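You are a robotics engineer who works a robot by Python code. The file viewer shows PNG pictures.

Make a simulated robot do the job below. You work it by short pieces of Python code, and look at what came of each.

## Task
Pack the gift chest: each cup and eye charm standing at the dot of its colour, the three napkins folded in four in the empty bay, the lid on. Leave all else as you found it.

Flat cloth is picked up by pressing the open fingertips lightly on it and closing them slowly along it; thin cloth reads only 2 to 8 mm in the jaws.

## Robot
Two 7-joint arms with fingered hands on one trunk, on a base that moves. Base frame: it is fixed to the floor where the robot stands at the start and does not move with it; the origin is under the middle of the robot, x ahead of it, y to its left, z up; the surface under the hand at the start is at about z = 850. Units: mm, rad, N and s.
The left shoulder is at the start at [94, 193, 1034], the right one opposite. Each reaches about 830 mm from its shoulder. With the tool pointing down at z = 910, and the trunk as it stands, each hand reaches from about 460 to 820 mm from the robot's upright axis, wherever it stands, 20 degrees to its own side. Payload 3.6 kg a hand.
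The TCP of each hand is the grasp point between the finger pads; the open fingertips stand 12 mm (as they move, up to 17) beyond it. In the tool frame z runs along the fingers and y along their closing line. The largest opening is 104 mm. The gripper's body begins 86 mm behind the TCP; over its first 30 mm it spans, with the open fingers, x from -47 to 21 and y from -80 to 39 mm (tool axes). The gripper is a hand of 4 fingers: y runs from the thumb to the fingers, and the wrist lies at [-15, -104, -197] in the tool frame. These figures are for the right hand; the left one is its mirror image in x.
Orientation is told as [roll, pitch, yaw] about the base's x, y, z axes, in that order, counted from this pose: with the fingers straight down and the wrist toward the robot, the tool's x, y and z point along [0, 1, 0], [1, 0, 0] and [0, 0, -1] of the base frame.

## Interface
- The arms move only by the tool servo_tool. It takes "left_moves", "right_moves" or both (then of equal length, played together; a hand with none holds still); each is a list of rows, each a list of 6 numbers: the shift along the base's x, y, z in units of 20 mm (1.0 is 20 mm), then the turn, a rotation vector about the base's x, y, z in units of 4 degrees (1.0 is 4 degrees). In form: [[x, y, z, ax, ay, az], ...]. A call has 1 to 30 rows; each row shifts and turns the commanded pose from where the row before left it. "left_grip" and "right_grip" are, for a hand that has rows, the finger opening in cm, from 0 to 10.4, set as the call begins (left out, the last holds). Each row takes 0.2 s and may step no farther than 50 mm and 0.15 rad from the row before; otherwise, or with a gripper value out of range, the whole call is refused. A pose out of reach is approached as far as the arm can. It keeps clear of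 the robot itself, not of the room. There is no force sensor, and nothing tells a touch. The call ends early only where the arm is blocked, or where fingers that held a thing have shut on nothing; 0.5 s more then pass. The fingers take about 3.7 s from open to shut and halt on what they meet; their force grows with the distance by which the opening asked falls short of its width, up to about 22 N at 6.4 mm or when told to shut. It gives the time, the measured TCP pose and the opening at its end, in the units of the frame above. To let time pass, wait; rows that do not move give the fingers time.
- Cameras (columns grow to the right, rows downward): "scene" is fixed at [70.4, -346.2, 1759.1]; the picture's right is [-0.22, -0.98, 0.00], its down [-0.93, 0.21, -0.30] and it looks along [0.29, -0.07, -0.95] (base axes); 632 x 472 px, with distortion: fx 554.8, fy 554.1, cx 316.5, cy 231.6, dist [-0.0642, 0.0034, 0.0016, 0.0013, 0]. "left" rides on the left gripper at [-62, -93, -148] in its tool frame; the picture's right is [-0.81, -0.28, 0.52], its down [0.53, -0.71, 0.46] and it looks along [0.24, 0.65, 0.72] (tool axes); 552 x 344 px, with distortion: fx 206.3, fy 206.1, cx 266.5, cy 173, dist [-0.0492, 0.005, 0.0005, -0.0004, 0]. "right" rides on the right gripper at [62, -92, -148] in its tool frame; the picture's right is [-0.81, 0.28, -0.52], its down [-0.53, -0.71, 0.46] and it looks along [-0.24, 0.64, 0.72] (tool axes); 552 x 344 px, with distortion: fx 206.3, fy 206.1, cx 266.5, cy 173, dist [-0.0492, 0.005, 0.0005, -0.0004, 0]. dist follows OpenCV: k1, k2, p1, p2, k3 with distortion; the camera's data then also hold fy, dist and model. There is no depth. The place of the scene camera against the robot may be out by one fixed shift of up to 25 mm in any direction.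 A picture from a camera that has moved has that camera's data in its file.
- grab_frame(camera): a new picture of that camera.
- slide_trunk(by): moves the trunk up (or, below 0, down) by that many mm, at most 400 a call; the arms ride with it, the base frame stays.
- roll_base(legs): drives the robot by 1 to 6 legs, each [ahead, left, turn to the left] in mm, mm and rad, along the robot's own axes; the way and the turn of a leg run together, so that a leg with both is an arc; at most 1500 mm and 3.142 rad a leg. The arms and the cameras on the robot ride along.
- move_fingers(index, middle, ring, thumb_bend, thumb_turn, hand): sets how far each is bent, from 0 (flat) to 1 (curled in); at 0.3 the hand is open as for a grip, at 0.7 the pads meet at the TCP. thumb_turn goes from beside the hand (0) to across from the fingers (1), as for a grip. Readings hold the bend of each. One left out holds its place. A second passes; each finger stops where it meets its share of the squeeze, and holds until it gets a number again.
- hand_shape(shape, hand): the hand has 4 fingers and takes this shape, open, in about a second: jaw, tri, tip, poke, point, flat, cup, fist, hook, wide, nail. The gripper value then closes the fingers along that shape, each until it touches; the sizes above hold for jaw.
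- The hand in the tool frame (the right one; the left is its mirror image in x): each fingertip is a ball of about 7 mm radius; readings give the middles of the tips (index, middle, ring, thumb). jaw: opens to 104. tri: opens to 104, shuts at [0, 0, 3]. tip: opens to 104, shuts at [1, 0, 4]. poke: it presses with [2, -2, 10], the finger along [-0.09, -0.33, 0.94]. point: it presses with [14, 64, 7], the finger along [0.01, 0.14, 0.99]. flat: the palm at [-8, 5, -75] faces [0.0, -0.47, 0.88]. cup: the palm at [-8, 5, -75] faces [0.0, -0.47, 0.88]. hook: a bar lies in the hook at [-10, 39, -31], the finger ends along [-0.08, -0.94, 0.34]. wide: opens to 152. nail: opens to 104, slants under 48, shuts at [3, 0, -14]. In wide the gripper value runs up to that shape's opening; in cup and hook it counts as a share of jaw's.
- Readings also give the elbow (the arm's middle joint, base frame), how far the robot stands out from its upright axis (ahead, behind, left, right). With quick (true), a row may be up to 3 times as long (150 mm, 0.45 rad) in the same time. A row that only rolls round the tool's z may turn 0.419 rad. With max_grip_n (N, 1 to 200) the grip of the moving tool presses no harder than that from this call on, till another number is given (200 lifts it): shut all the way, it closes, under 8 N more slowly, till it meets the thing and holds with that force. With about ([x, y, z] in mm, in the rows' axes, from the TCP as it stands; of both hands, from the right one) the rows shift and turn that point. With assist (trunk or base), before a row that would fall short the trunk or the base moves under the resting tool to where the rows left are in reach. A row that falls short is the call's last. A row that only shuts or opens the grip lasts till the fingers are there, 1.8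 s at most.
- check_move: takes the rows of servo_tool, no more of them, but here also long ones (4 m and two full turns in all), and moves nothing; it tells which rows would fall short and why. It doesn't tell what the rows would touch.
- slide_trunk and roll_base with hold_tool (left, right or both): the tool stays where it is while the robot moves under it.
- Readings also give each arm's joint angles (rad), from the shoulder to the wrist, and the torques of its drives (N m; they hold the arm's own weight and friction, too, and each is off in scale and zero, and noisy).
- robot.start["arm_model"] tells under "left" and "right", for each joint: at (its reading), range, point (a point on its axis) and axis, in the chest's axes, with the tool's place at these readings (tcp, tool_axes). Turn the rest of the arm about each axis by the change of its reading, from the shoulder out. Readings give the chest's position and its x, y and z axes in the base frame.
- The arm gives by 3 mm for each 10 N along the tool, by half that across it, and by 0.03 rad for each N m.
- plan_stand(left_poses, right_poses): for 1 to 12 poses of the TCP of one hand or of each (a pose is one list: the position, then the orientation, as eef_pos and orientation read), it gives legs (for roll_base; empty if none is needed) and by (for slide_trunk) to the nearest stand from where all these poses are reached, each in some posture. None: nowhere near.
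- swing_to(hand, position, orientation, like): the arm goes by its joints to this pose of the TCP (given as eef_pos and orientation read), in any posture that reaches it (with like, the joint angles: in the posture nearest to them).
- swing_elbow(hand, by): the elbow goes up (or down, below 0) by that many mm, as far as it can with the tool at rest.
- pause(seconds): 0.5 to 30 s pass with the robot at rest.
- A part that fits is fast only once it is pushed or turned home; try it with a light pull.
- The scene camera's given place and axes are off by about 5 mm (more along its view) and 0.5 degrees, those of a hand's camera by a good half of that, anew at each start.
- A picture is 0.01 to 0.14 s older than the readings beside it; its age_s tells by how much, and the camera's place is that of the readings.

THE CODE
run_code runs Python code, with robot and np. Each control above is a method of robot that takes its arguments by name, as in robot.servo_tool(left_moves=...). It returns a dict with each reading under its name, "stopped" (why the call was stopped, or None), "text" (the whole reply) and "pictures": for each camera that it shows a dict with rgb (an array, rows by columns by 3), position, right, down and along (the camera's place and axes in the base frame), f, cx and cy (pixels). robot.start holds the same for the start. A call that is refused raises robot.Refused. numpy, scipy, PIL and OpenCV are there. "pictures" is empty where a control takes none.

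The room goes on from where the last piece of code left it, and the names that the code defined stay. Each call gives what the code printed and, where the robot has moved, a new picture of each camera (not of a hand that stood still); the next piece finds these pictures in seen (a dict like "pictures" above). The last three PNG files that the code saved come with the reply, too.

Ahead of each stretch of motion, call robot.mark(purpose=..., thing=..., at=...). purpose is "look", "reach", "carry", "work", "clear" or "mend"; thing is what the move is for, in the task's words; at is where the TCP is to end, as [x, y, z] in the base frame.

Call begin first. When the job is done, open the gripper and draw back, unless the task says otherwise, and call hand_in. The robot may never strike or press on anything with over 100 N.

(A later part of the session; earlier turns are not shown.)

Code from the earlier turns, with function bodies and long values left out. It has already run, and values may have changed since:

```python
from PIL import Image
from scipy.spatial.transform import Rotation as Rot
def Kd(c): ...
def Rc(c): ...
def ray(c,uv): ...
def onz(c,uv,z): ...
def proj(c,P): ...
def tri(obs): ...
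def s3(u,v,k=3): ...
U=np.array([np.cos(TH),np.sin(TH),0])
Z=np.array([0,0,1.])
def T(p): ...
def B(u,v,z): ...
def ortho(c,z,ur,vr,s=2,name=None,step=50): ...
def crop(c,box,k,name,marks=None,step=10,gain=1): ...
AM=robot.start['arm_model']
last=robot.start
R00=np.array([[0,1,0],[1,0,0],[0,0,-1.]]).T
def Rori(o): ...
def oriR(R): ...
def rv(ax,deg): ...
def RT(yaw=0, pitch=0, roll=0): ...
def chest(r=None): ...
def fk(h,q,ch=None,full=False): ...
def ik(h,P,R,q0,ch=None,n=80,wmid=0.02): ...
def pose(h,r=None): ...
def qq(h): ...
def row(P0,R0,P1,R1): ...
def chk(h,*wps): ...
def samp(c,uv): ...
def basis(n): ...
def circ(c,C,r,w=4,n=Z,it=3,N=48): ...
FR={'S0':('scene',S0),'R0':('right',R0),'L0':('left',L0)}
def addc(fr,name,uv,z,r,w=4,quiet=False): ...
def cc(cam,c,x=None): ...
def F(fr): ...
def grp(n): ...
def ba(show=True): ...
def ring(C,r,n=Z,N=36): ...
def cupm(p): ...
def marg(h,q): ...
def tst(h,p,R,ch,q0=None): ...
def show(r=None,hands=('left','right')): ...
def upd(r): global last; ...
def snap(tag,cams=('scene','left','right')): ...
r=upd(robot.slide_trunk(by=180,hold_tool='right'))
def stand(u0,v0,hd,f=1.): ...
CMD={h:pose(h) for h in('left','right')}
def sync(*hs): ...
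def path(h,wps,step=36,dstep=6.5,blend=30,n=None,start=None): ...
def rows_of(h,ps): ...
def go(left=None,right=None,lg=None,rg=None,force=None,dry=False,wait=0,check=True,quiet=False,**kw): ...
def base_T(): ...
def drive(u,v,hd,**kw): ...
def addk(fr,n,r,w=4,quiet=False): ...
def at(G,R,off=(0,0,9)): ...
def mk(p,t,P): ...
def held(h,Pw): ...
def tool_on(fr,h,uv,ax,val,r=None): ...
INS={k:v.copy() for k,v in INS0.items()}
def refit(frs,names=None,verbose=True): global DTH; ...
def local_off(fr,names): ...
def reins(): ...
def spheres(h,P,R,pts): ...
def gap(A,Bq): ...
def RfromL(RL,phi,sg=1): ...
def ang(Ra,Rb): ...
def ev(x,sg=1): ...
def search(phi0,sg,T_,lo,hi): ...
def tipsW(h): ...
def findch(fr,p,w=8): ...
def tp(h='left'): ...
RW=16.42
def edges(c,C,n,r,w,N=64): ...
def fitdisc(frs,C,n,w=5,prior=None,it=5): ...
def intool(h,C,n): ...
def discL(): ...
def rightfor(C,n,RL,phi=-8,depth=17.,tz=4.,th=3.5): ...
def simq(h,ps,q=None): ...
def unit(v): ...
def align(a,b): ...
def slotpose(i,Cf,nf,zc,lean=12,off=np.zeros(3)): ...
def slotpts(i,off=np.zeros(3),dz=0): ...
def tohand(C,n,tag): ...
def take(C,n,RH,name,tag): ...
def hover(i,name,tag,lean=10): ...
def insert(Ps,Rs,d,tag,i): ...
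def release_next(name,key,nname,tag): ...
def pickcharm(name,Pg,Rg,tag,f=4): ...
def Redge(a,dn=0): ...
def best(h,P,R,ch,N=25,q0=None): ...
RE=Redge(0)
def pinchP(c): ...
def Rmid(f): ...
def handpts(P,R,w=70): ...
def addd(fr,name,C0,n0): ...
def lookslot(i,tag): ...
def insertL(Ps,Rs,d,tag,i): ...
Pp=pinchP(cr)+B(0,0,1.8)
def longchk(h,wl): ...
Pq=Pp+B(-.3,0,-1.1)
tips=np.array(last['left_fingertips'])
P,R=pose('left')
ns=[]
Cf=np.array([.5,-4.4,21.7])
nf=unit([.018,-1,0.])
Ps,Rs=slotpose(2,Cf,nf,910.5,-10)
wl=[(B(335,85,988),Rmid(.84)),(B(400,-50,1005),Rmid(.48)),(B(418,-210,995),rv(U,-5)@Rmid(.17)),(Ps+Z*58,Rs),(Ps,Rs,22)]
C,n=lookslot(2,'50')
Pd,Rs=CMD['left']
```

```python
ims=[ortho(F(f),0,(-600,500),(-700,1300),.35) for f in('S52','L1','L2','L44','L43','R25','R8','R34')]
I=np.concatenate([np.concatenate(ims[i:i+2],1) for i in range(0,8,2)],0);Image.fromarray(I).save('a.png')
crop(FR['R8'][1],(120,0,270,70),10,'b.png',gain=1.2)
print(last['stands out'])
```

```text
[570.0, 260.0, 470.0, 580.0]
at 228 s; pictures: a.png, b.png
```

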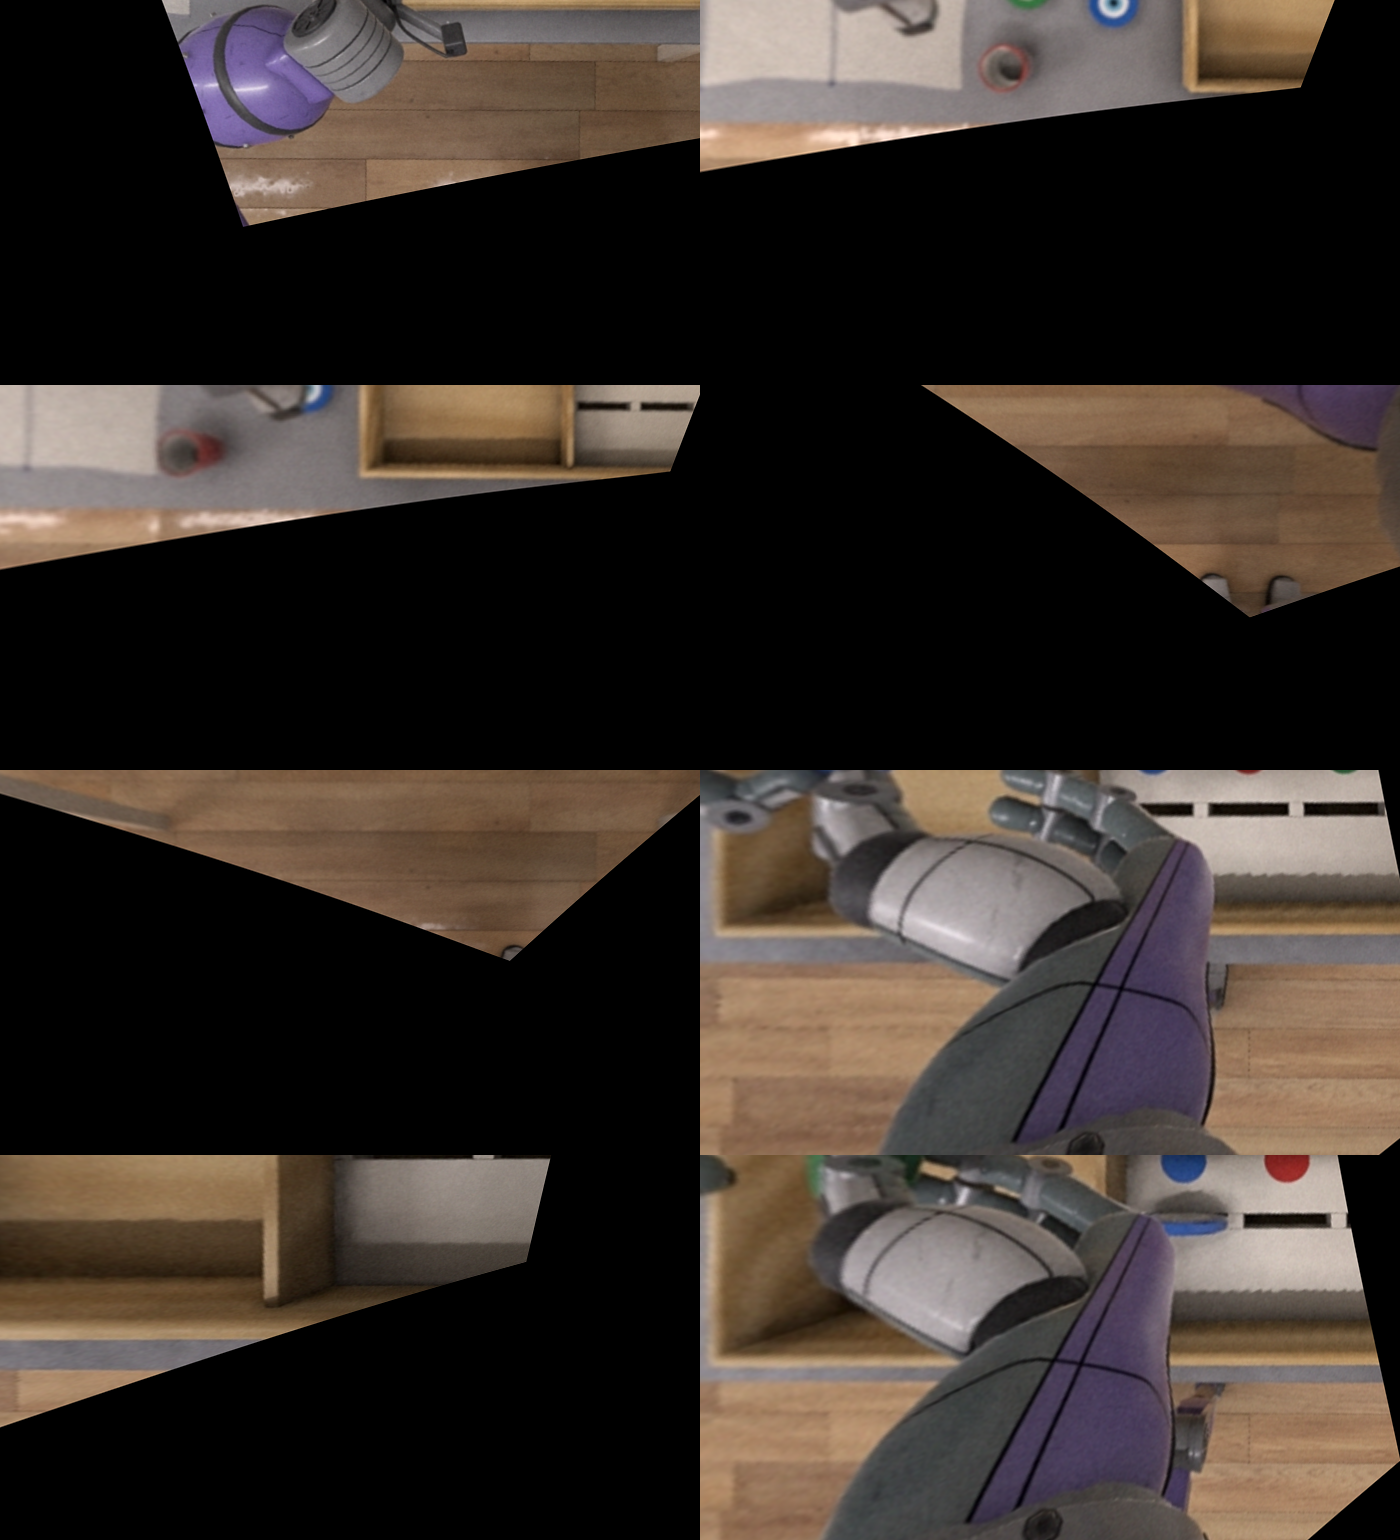

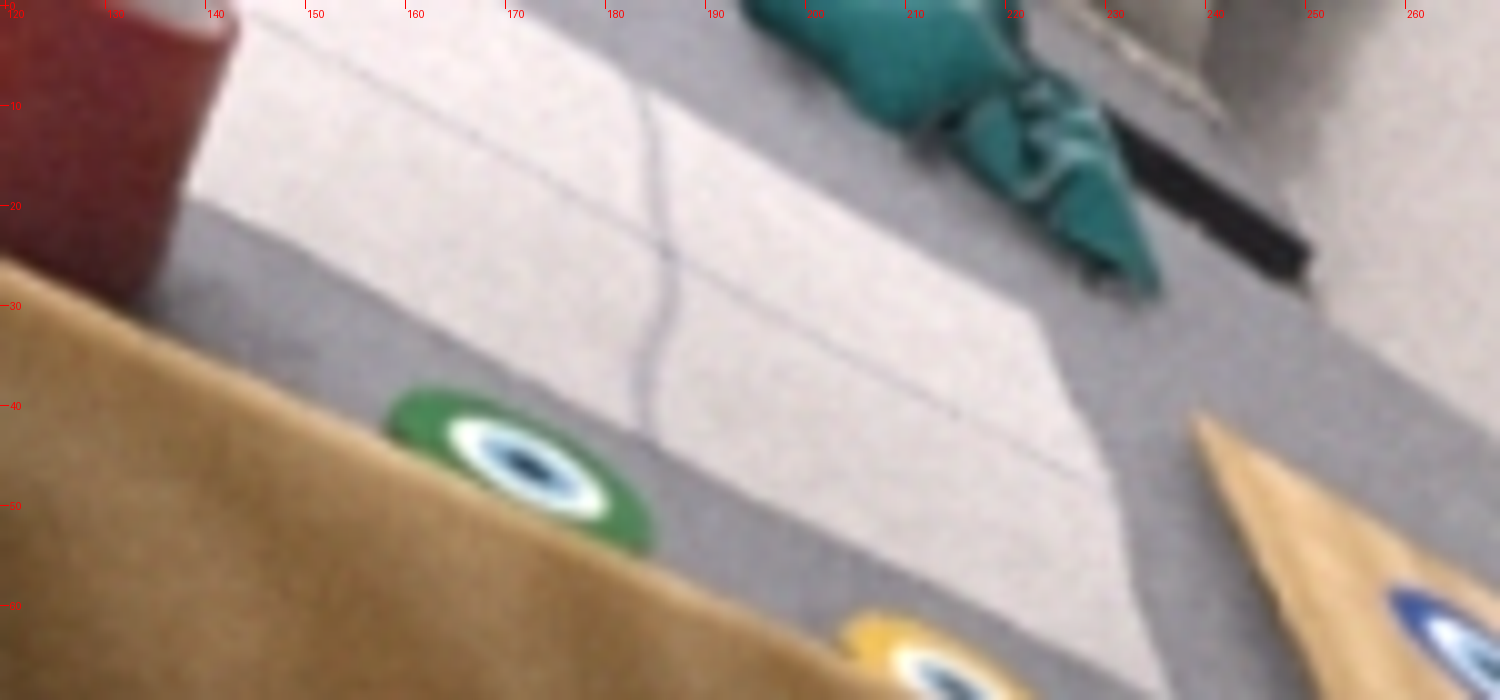

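```python
mk('reach','napkins',B(360,400,900))
drive(-105,395,0)
show();snap('53')
crop(FR['L53'][1],(150,100,552,344),4,'a.png',gain=1.1)
```

```text
base (array([-115.8,  404.7]), np.float64(1.3984206669763855)) None
t 234.2 stopped None
left T [ 405.2  563.4 1090. ] rpyT [  0.  -10.1   3.3] w 26.5 tri q [1.618, 0.789, -0.923, 2.18, 0.754, -1.716, 1.084] elbT [ 164.   809.6 1140. ]
   bend [0.58, 0.58, 0.95, 0.59, 1.0] tips [[-9.7, 21.7, 3.6], [7.5, 21.8, 5.1], [25.3, -7.9, -55.8], [-0.2, -22.7, 3.5]]
right T [ 310.4  -46.5 1039. ] rpyT [ 0.1 -9.9 10.5] w 31.7 tri q [-0.435, 1.196, 1.089, 1.984, 1.491, -1.026, -0.091] elbT [-102.   -86.6 1142. ]
   bend [0.57, 0.57, 0.95, 0.58, 1.0] tips [[8.9, 24.0, 4.0], [-9.7, 24.2, 3.0], [-24.8, -6.3, -56.2], [0.1, -24.4, 3.0]]
at 234 s; pictures: scene, right, left, a.png
```

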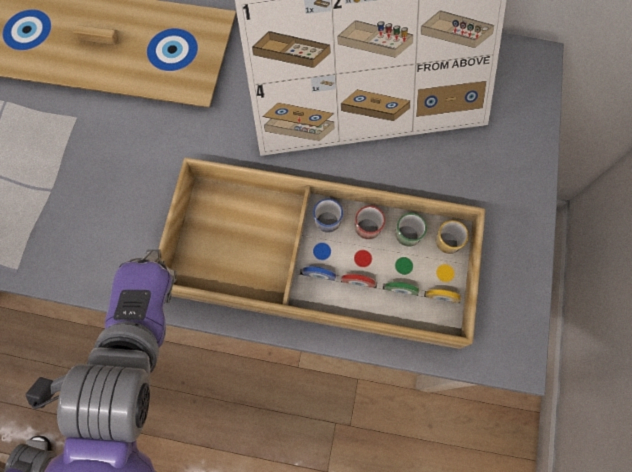

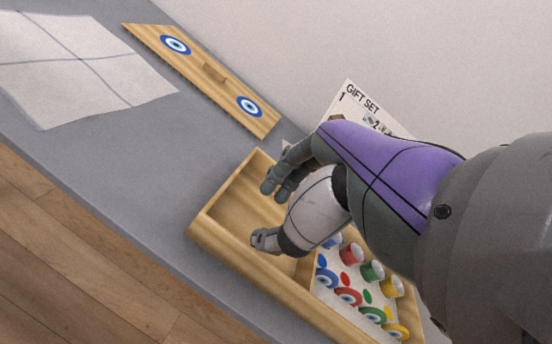

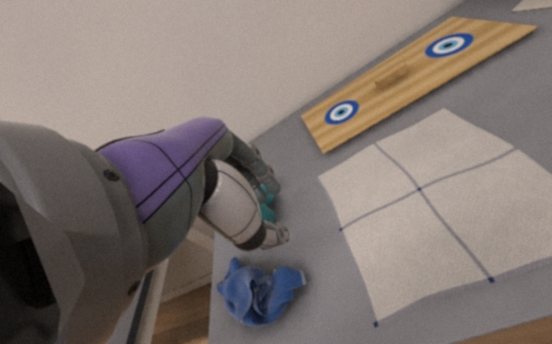

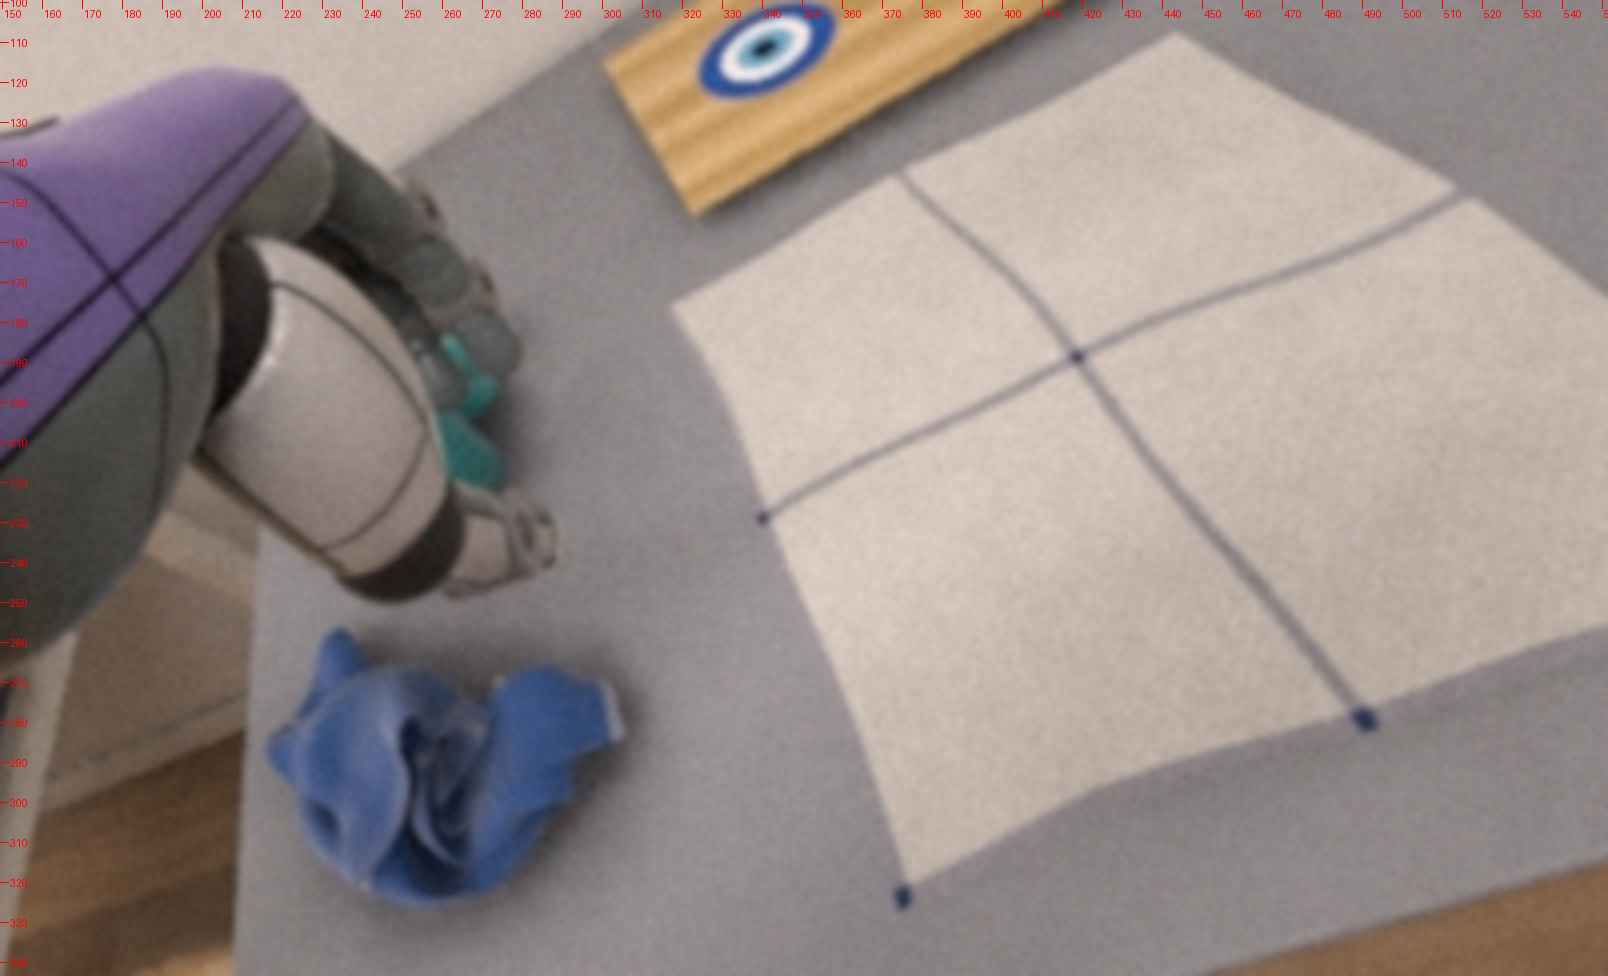

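```python
addk('L53','lid1',32,8);addk('L53','lid2',32,8);addk('R53','lid1',32,8);addk('R53','lid2',32,8)
ortho(F('L53'),852,(280,760),(200,900),2.2,'a.png');ortho(F('R53'),852,(280,760),(200,620),2.2,'b.png');ortho(F('S53'),852,(280,760),(200,420),2.2,'c.png')
```

```text
L53 lid1 [ 0.3 -0.2  0. ] 32.51 0.41
L53 lid2 [-0.4  0.8  0. ] 32.37 0.31
R53 lid1 [1.9 1.4 0. ] 31.99 0.43
R53 lid2 [0.9 3.1 0. ] 32.18 0.55
at 234 s; pictures: a.png, b.png, c.png
```

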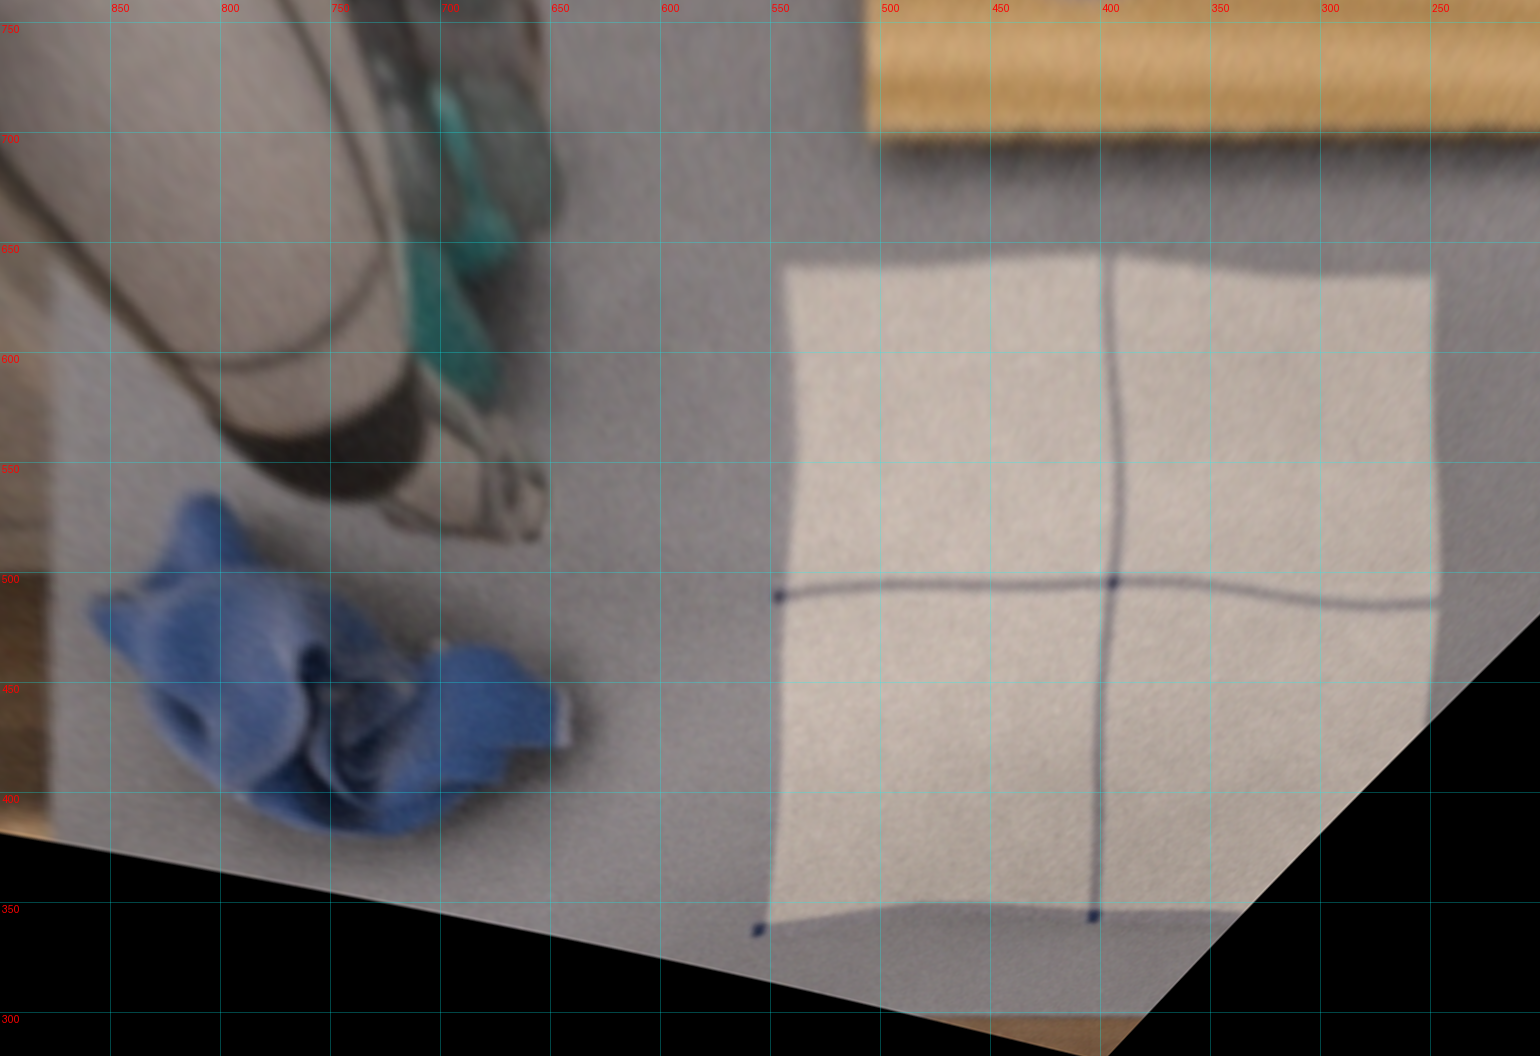

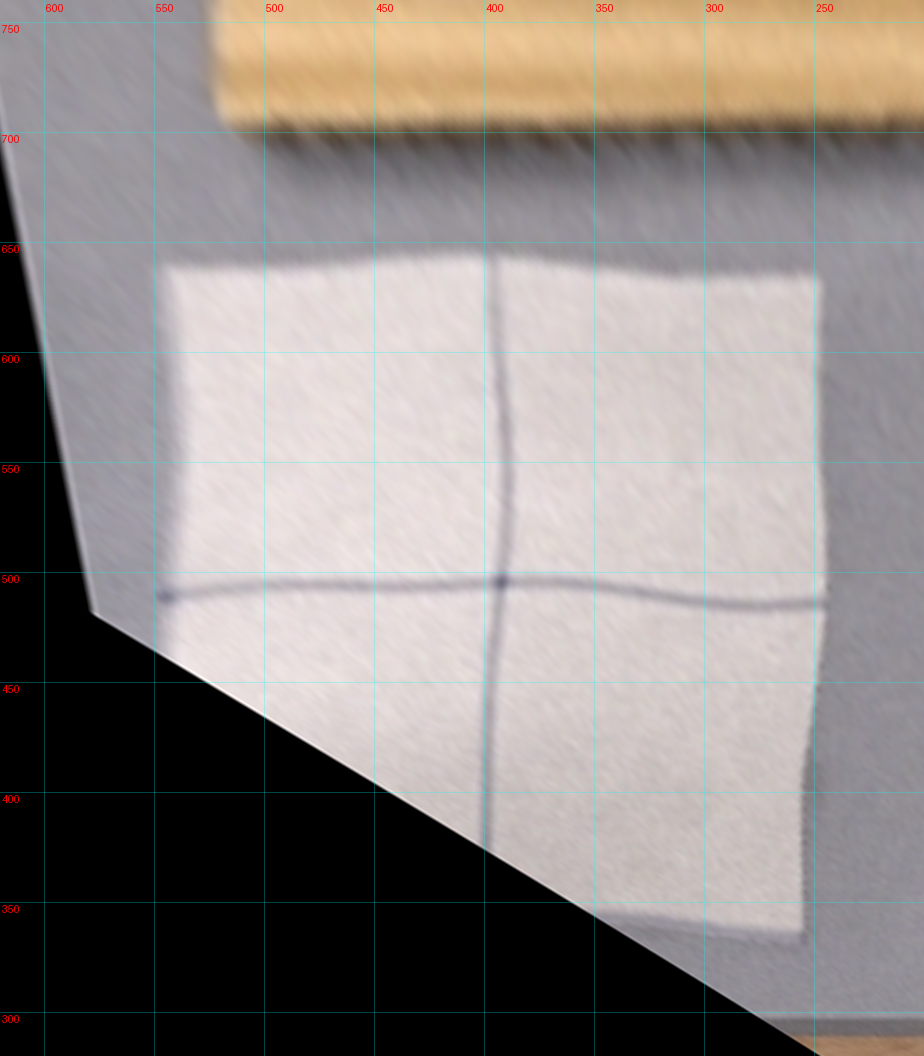

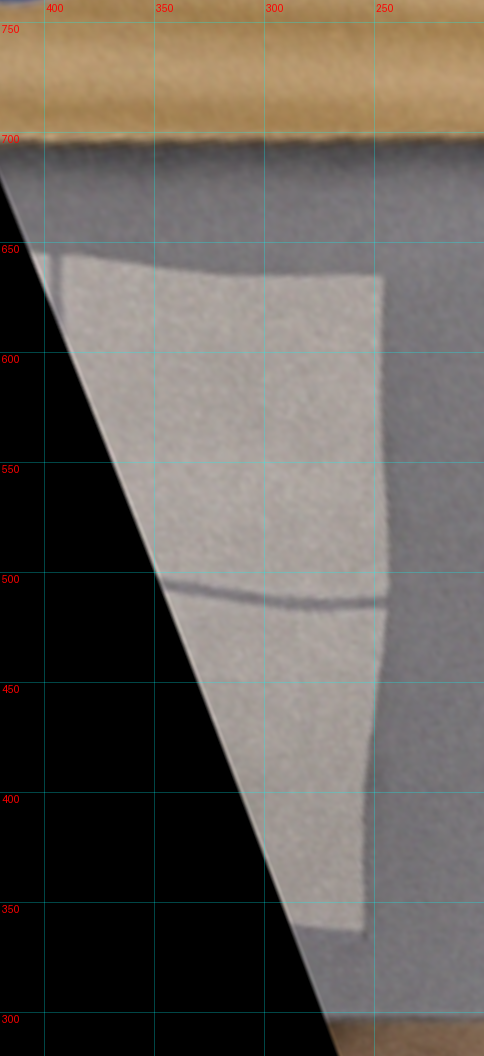

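```python
snap('54',['scene','left','right'])
show()
from PIL import Image
Image.fromarray(FR['S54'][1] if isinstance(FR['S54'][1],np.ndarray) else FR['S54'][1]['rgb']).save('a.png')
print(type(FR['S54']), [type(x) for x in FR['S54']])
import inspect
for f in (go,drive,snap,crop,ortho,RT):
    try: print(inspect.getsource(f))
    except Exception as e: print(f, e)
```

```text
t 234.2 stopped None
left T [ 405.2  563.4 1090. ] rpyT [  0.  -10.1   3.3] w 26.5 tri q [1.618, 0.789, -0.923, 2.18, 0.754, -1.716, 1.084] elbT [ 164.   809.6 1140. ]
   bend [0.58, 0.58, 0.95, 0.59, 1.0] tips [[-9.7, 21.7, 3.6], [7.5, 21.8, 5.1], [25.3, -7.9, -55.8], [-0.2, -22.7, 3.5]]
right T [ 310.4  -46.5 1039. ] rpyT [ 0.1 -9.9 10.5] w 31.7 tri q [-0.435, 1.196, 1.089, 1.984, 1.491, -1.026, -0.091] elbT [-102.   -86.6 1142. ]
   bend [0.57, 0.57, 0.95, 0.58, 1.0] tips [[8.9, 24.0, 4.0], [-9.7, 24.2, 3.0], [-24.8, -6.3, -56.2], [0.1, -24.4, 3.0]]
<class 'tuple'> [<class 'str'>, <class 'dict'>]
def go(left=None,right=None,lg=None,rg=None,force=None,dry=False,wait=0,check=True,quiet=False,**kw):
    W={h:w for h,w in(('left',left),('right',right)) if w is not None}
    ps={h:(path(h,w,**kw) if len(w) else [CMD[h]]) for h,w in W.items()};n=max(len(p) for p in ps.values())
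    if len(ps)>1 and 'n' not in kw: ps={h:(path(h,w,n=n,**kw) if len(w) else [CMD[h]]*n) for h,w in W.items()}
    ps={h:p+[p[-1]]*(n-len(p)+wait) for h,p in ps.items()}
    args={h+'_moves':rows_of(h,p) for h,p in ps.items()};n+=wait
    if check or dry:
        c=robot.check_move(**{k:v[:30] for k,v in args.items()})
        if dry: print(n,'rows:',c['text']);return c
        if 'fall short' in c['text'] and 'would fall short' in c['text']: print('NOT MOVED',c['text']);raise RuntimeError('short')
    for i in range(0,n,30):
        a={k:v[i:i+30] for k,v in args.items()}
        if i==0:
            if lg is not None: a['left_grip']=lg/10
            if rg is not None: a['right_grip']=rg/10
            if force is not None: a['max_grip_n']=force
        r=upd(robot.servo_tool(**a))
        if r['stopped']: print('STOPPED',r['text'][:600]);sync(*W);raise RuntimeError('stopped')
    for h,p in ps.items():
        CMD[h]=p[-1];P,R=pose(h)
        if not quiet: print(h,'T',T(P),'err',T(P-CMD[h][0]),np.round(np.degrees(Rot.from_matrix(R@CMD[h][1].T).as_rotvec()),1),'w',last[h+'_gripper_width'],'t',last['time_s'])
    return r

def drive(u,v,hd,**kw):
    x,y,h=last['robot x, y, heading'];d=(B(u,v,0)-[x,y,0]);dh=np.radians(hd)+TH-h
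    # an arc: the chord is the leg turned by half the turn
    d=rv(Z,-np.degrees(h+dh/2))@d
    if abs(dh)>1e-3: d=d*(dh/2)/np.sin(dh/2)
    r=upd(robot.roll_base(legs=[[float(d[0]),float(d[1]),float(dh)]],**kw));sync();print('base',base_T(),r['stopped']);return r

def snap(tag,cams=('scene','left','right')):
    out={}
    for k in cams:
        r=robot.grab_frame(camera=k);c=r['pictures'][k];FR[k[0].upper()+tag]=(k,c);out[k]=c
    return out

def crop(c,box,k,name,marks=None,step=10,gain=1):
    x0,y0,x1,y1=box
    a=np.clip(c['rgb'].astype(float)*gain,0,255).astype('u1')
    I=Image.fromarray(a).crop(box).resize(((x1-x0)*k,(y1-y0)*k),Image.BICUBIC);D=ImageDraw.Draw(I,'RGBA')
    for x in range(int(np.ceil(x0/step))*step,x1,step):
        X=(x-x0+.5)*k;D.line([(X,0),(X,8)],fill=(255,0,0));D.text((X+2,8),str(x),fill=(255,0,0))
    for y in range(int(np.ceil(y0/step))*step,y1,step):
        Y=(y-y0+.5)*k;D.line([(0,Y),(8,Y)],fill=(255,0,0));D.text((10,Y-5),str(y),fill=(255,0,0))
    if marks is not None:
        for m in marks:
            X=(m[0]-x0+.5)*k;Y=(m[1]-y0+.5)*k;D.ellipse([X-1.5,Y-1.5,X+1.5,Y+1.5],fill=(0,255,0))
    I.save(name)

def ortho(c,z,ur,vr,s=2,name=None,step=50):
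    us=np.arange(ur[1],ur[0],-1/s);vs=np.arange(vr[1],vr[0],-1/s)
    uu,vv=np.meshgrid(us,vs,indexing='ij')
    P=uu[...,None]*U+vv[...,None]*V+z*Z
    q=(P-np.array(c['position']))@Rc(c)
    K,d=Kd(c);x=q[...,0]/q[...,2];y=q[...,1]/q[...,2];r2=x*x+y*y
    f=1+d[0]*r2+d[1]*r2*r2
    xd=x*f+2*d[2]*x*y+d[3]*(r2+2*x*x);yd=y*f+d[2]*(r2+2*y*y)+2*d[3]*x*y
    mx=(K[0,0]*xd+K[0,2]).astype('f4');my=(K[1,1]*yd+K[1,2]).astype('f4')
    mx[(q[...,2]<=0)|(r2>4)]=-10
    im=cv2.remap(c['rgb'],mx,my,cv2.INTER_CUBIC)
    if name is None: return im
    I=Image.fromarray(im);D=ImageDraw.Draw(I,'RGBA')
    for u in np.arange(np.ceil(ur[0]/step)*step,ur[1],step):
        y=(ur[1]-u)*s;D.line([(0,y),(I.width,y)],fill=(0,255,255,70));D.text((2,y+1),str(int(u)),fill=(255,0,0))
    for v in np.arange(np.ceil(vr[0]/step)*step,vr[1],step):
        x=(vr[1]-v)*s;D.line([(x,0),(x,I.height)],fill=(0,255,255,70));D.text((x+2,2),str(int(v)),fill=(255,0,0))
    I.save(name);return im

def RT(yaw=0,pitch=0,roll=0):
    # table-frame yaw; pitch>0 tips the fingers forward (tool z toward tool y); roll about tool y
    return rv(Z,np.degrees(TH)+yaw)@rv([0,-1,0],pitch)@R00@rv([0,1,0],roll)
at 234 s; pictures: a.png
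```

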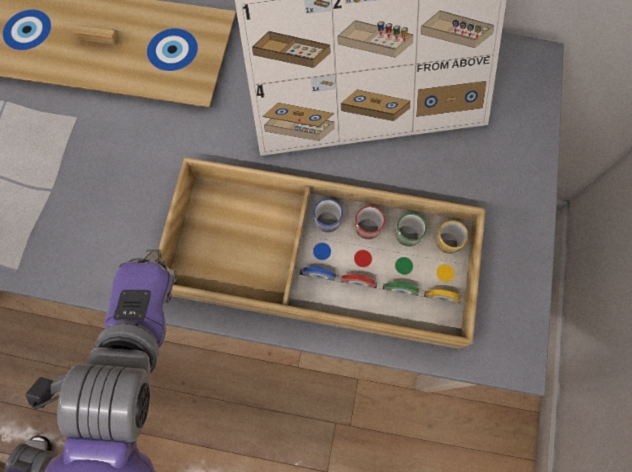

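```python
Image.fromarray(FR['L54'][1]['rgb']).resize((1104,688),Image.BICUBIC).save('a.png')
Image.fromarray(FR['R54'][1]['rgb']).resize((1104,688),Image.BICUBIC).save('b.png')
ortho(F('L54'),851,(280,960),(150,900),1.3,'c.png')
```

```text
at 234 s; pictures: a.png, b.png, c.png
```

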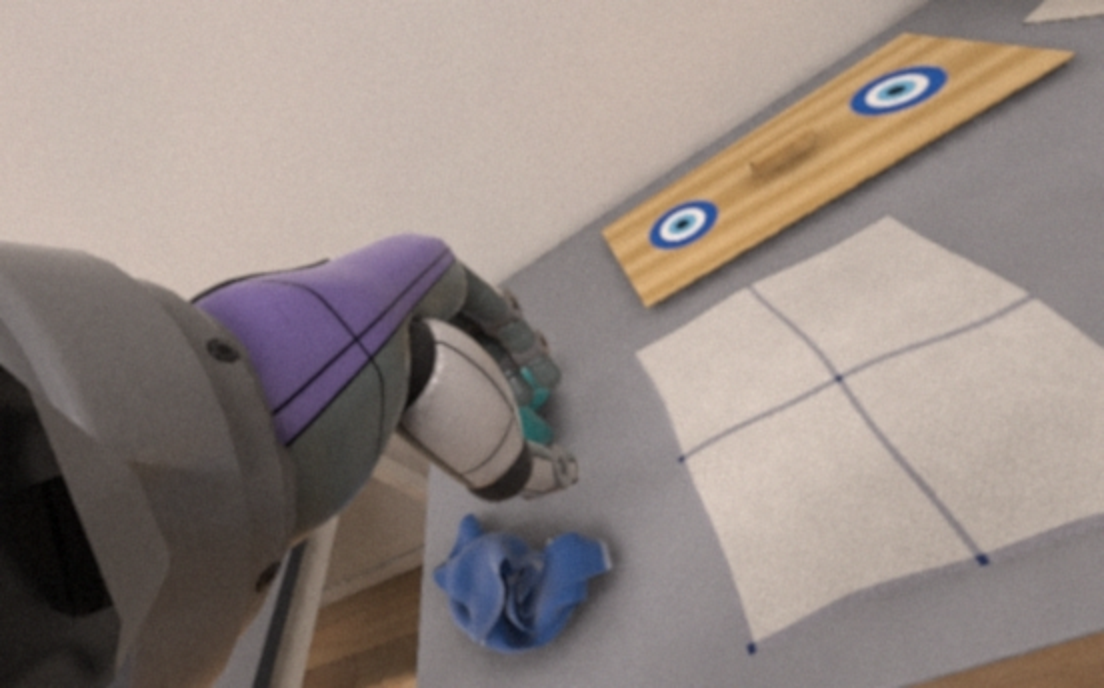

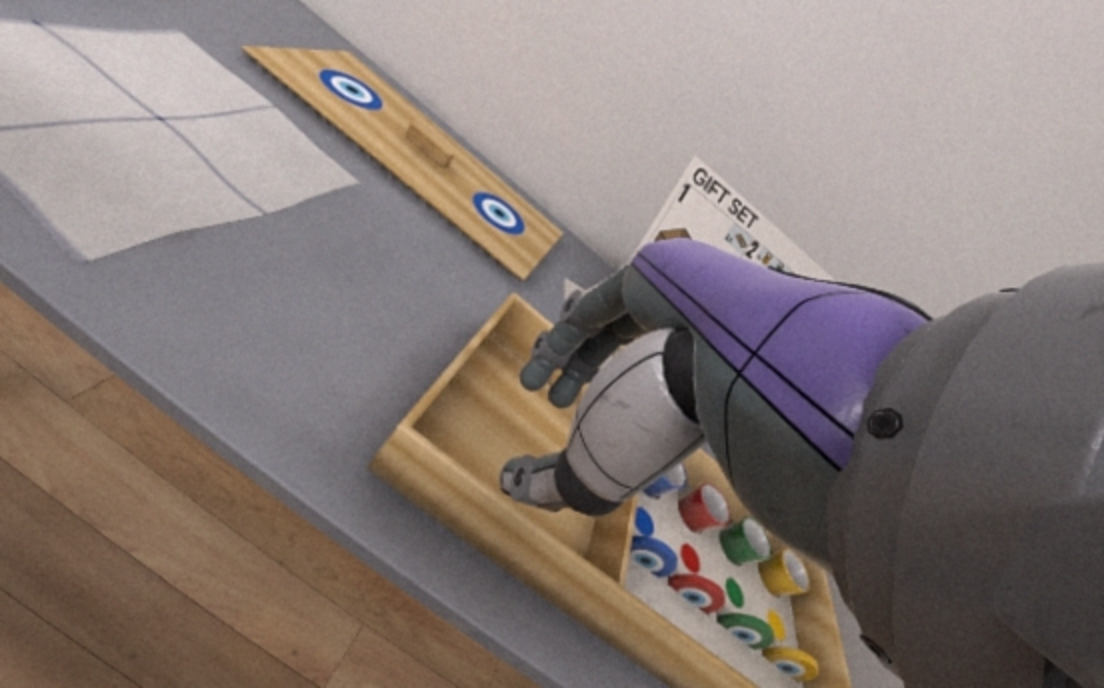

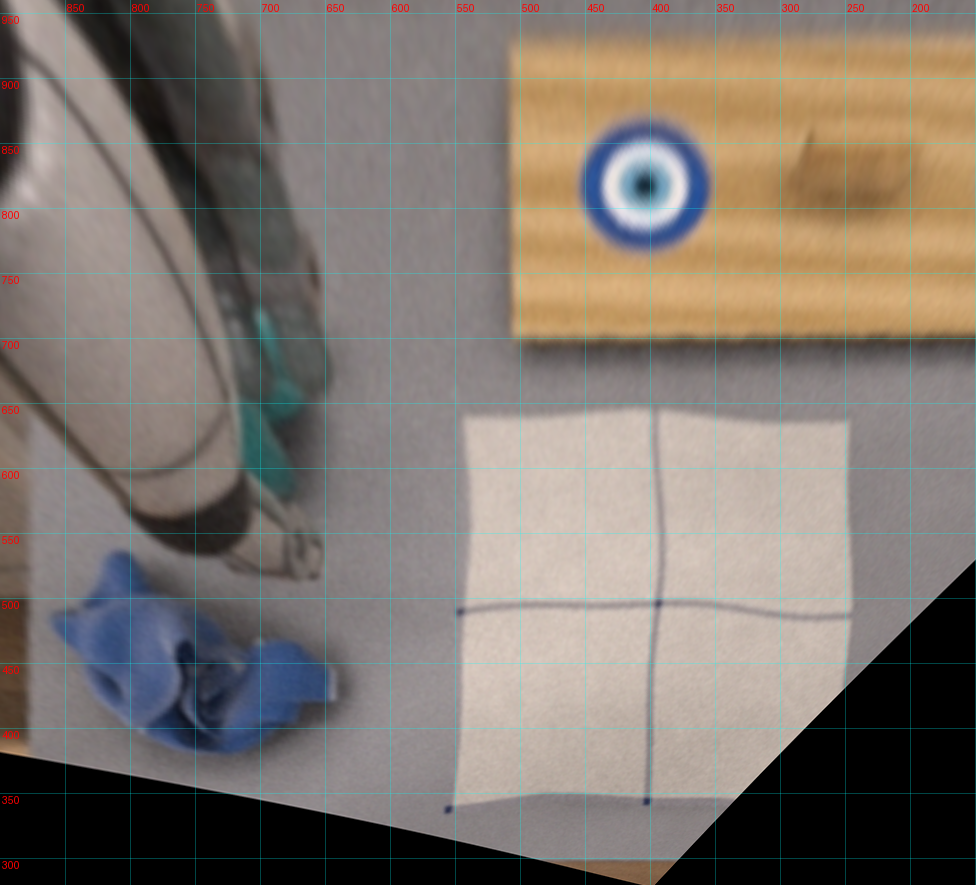

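```python
sync()
PL=B(604,530,895);PR=B(600,265,895)
print(tst('left',B(604,530,861),RT(0),chest(last),qq('left')),tst('right',B(600,265,861),RT(0),chest(last),qq('right')))
for pit in (30,45,60):
    print(pit,tst('left',B(360,535,880),RT(0,pit),chest(last),qq('left')),tst('right',B(360,270,880),RT(0,pit),chest(last),qq('right')))
go(left=[(B(590,532,950),RT(0)),(PL,RT(0))],right=[(B(480,170,1010),RT(4,4)),(B(590,258,945),RT(0)),(PR,RT(0))],dry=True)
```

```text
ok 0.60/j2 q4=0.75 ez1088 X 136
30 ok 0.28/j4 q4=2.24 ez982 ok 0.25/j4 q4=2.27 ez939
45 ok 0.37/j4 q4=2.15 ez967 ok 0.34/j4 q4=2.17 ez914
60 ok 0.54/j4 q4=1.97 ez958 ok 0.25/j2 q4=2.00 ez918
15 rows: every row is in reach
left fingertips at the last pose, as now bent (base frame): [[781.0, 229.0, 891.0], [788.0, 245.0, 890.0], [768.0, 272.0, 951.0], [744.0, 255.0, 892.0]]
right fingertips at the last pose, as now bent (base frame): [[681.0, 3.0, 891.0], [674.0, -13.0, 891.0], [639.0, -16.0, 951.0], [633.0, 14.0, 892.0]]
at 234 s; pictures: scene
```

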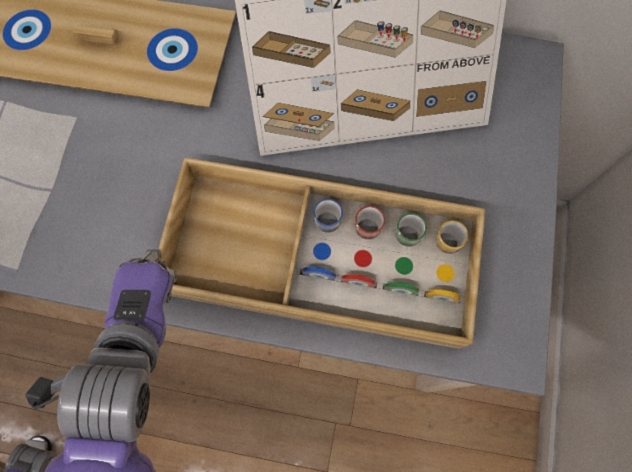

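```python
wl=[(B(590,532,950),RT(0)),(B(604,530,860),RT(0)),(B(500,532,990),RT(0,25)),(B(360,535,880),RT(0,50))]
wr=[(B(480,170,1010),RT(4,4)),(B(590,258,945),RT(0)),(B(600,265,860),RT(0)),(B(500,267,990),RT(0,25)),(B(360,270,880),RT(0,50))]
print(longchk('left',wl));print(longchk('right',wr))
for x in simq('right',path('right',wr))[::2]: print(x)
for x in simq('left',path('left',wl))[::2]: print(x)
print(AM['right']['range'])
```

```text
every row is in reach
every row is in reach
([-0.4, 1.23, 1.03, 2.0, 1.45, -1.01, -0.02], np.float64(0.0), [-91.0, -89.0, 1146.0])
([-0.36, 1.44, 0.85, 2.04, 1.3, -0.91, 0.3], np.float64(0.0), [-42.0, -97.0, 1183.0])
([-0.37, 1.75, 0.7, 2.01, 1.19, -0.77, 0.67], np.float64(0.0), [26.0, -88.0, 1246.0])
([-0.48, 2.06, 0.69, 1.92, 1.14, -0.69, 0.98], np.float64(0.0), [99.0, -49.0, 1294.0])
([-0.61, 2.31, 0.75, 1.75, 1.17, -0.66, 1.13], np.float64(0.0), [161.0, 2.0, 1308.0])
([-0.9, 2.45, 1.04, 1.48, 1.19, -0.77, 1.04], np.float64(0.0), [208.0, 41.0, 1259.0])
([-1.13, 2.55, 1.31, 1.16, 1.17, -0.86, 0.9], np.float64(52.1), [229.0, 69.0, 1208.0])
([-1.13, 2.55, 1.14, 1.05, 1.19, -0.69, 0.98], np.float64(117.8), [228.0, 68.0, 1203.0])
([-1.13, 2.55, 1.14, 1.38, 0.79, -0.75, 1.36], np.float64(22.3), [228.0, 68.0, 1203.0])
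([-0.95, 2.46, 0.98, 1.79, 0.46, -0.9, 1.77], np.float64(0.0), [211.0, 43.0, 1246.0])
([-0.91, 2.41, 0.85, 2.06, 0.12, -1.15, 2.04], np.float64(0.0), [200.0, 27.0, 1251.0])
([-1.04, 2.49, 0.66, 2.18, -0.23, -1.5, 2.3], np.float64(0.0), [215.0, 45.0, 1215.0])
([-1.13, 2.55, 0.52, 2.16, -0.45, -1.87, 2.43], np.float64(65.3), [222.0, 58.0, 1190.0])
([1.62, 0.77, -0.96, 2.12, 0.74, -1.67, 1.06], np.float64(0.0), [168.0, 806.0, 1138.0])
([1.61, 0.68, -1.03, 1.86, 0.71, -1.52, 0.97], np.float64(0.0), [185.0, 782.0, 1129.0])
([1.62, 0.54, -1.08, 1.53, 0.71, -1.36, 0.84], np.float64(0.0), [206.0, 745.0, 1122.0])
([1.65, 0.36, -1.11, 1.1, 0.74, -1.18, 0.67], np.float64(0.0), [229.0, 692.0, 1121.0])
([1.59, 0.25, -1.13, 0.85, 0.71, -0.99, 0.6], np.float64(0.0), [230.0, 659.0, 1100.0])
([1.5, 0.42, -1.13, 1.25, 0.53, -1.04, 0.83], np.float64(0.0), [206.0, 710.0, 1081.0])
([1.42, 0.6, -1.11, 1.7, 0.32, -1.17, 1.04], np.float64(0.0), [176.0, 761.0, 1075.0])
([1.29, 0.72, -1.1, 2.01, 0.05, -1.23, 1.19], np.float64(0.0), [139.0, 790.0, 1058.0])
([1.01, 0.78, -1.14, 2.14, -0.43, -1.19, 1.4], np.float64(0.0), [81.0, 804.0, 1017.0])
([0.75, 0.79, -1.17, 2.12, -0.91, -1.15, 1.61], np.float64(0.0), [26.0, 805.0, 988.0])
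[[-1.15192, 2.96706], [-0.40143, 2.56563], [-2.56563, 2.56563], [0.03491, 2.51327], [-2.86234, 2.86234], [-2.00713, 2.00713], [-3.00197, 3.00197]]
at 234 s; pictures: scene
```

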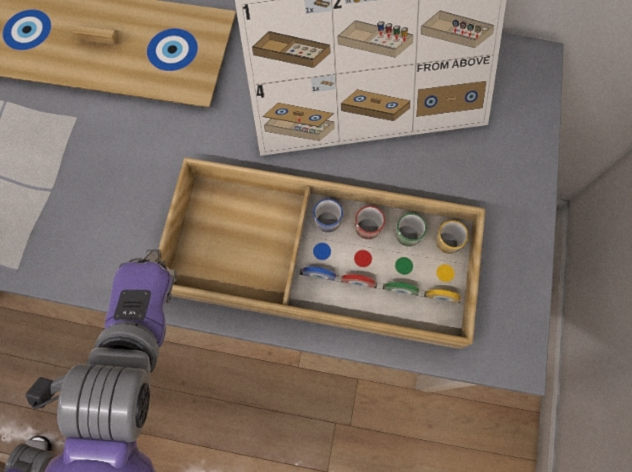

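```python
def ori(R):
    return Rot.from_matrix(R@R00.T).as_euler('xyz').tolist()
print(ori(pose('right')[1]),last['right_orientation'] if 'right_orientation' in last else [k for k in last if 'ori' in k])
q,e,a,pts=ik('right',B(560,258,980),RT(0),[1.6,0.55,1.1,1.5,-0.7,-1.3,-0.84],chest(last));print(np.round(q,2),e,a,T(pts[3]))
```

```text
[0.0020000000000000157, -0.17300000000000004, -0.22499999999999998] [0.002, -0.173, -0.225]
[ 1.3  0.2 -0.4  1.4  0.3 -1.5  0.3] 2.0495186137532011e-13 1.6735973367262325e-14 [ 211.6  160.5 1044.9]
at 234 s; pictures: none, as the robot has not moved
```

```python
q,e,a,pts=ik('right',B(560,258,985),RT(0),[1.6,0.55,-1.1,1.5,0.7,-1.3,0.84],chest(last),n=12,wmid=0);print(np.round(q,2),e,a,T(pts[3]))
mk('reach','white napkin',B(600,265,895))
r=upd(robot.swing_to(hand='right',position=B(560,258,985).tolist(),orientation=ori(RT(0)),like=q.tolist()));sync('right');print(r['stopped']);show(['right'])
snap('55',['right'])
go(left=[(B(590,532,950),RT(0)),(PL,RT(0))],right=[(B(592,263,935),RT(0)),(PR,RT(0))],lg=44,rg=44)
show();snap('56')
```

```text
[ 1.6  0.6 -1.1  1.4  0.8 -1.3  0.7] 4.0990372275064023e-13 3.3411341270460436e-14 [ 222.3   79.6 1129.9]
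None
Traceback (most recent call last):
  File "code85", line 3, in <module>
    r=upd(robot.swing_to(hand='right',position=B(560,258,985).tolist(),orientation=ori(RT(0)),like=q.tolist()));sync('right');print(r['stopped']);show(['right'])
                                                                                                                                                  ~~~~^^^^^^^^^^^
  File "code8", line 4, in show
    print('t',r['time_s'],'stopped',r['stopped'])
              ~^^^^^^^^^^
TypeError: list indices must be integers or slices, not str
at 238 s; pictures: scene, right
```

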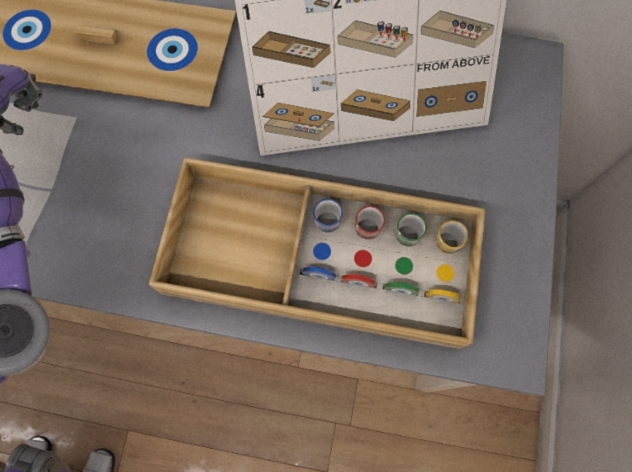

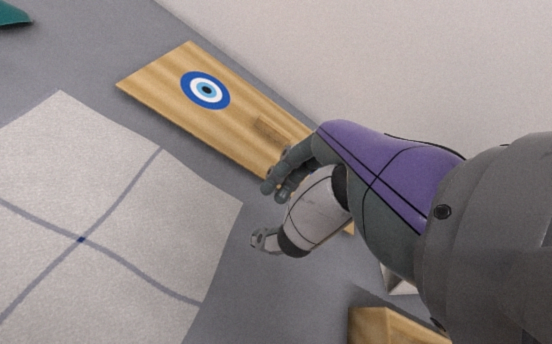

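```python
snap('55',['right'])
go(left=[(B(590,532,950),RT(0)),(PL,RT(0))],right=[(B(592,263,935),RT(0)),(PR,RT(0))],lg=44,rg=44)
show();snap('56')
def both(tag,z=851,ur=(290,700),vr=(180,620),s=1.5):
    ortho(F('L'+tag),z,ur,vr,s,'a.png');ortho(F('R'+tag),z,ur,vr,s,'b.png')
both('56')
print(tipsW('left'),tipsW('right'))
```

```text
left T [604.1 529.2 895.1] err [ 0.1 -0.8  0.1] [0.1 0.2 0. ] w 42.3 t 240.9
right T [600.4 264.7 894.8] err [ 0.4 -0.3 -0.2] [-0.2 -0.1 -0.2] w 41.6 t 240.9
t 240.9 stopped None
left T [604.1 529.2 895.1] rpyT [0.  0.2 0. ] w 42.3 tri q [1.593, 0.23, -1.063, 0.827, 0.689, -1.021, 0.559] elbT [ 232.2  651.8 1104. ]
   bend [0.53, 0.53, 0.95, 0.54, 1.0] tips [[-9.2, 29.2, 4.6], [7.7, 28.9, 3.9], [25.3, -7.9, -55.8], [1.1, -30.9, 2.9]]
right T [600.4 264.7 894.8] rpyT [-0.2 -0.2 -0.2] w 41.6 tri q [1.557, 0.367, -1.059, 0.969, 0.691, -1.047, 0.602] elbT [ 231.3  132.8 1097. ]
   bend [0.53, 0.53, 0.95, 0.54, 1.0] tips [[8.5, 29.3, 3.7], [-9.1, 28.9, 4.5], [-24.8, -6.3, -56.2], [0.0, -30.5, 2.6]]
[[787.7 225.7 890.4]
 [794.2 241.3 891.1]
 [767.6 272.  950.9]
 [736.7 259.  892.3]] [[686.5   0.5 891.2]
 [679.  -15.4 890.4]
 [640.4 -15.5 951.1]
 [628.3  16.7 892.1]]
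at 241 s; pictures: scene, right, left, a.png, b.png
```

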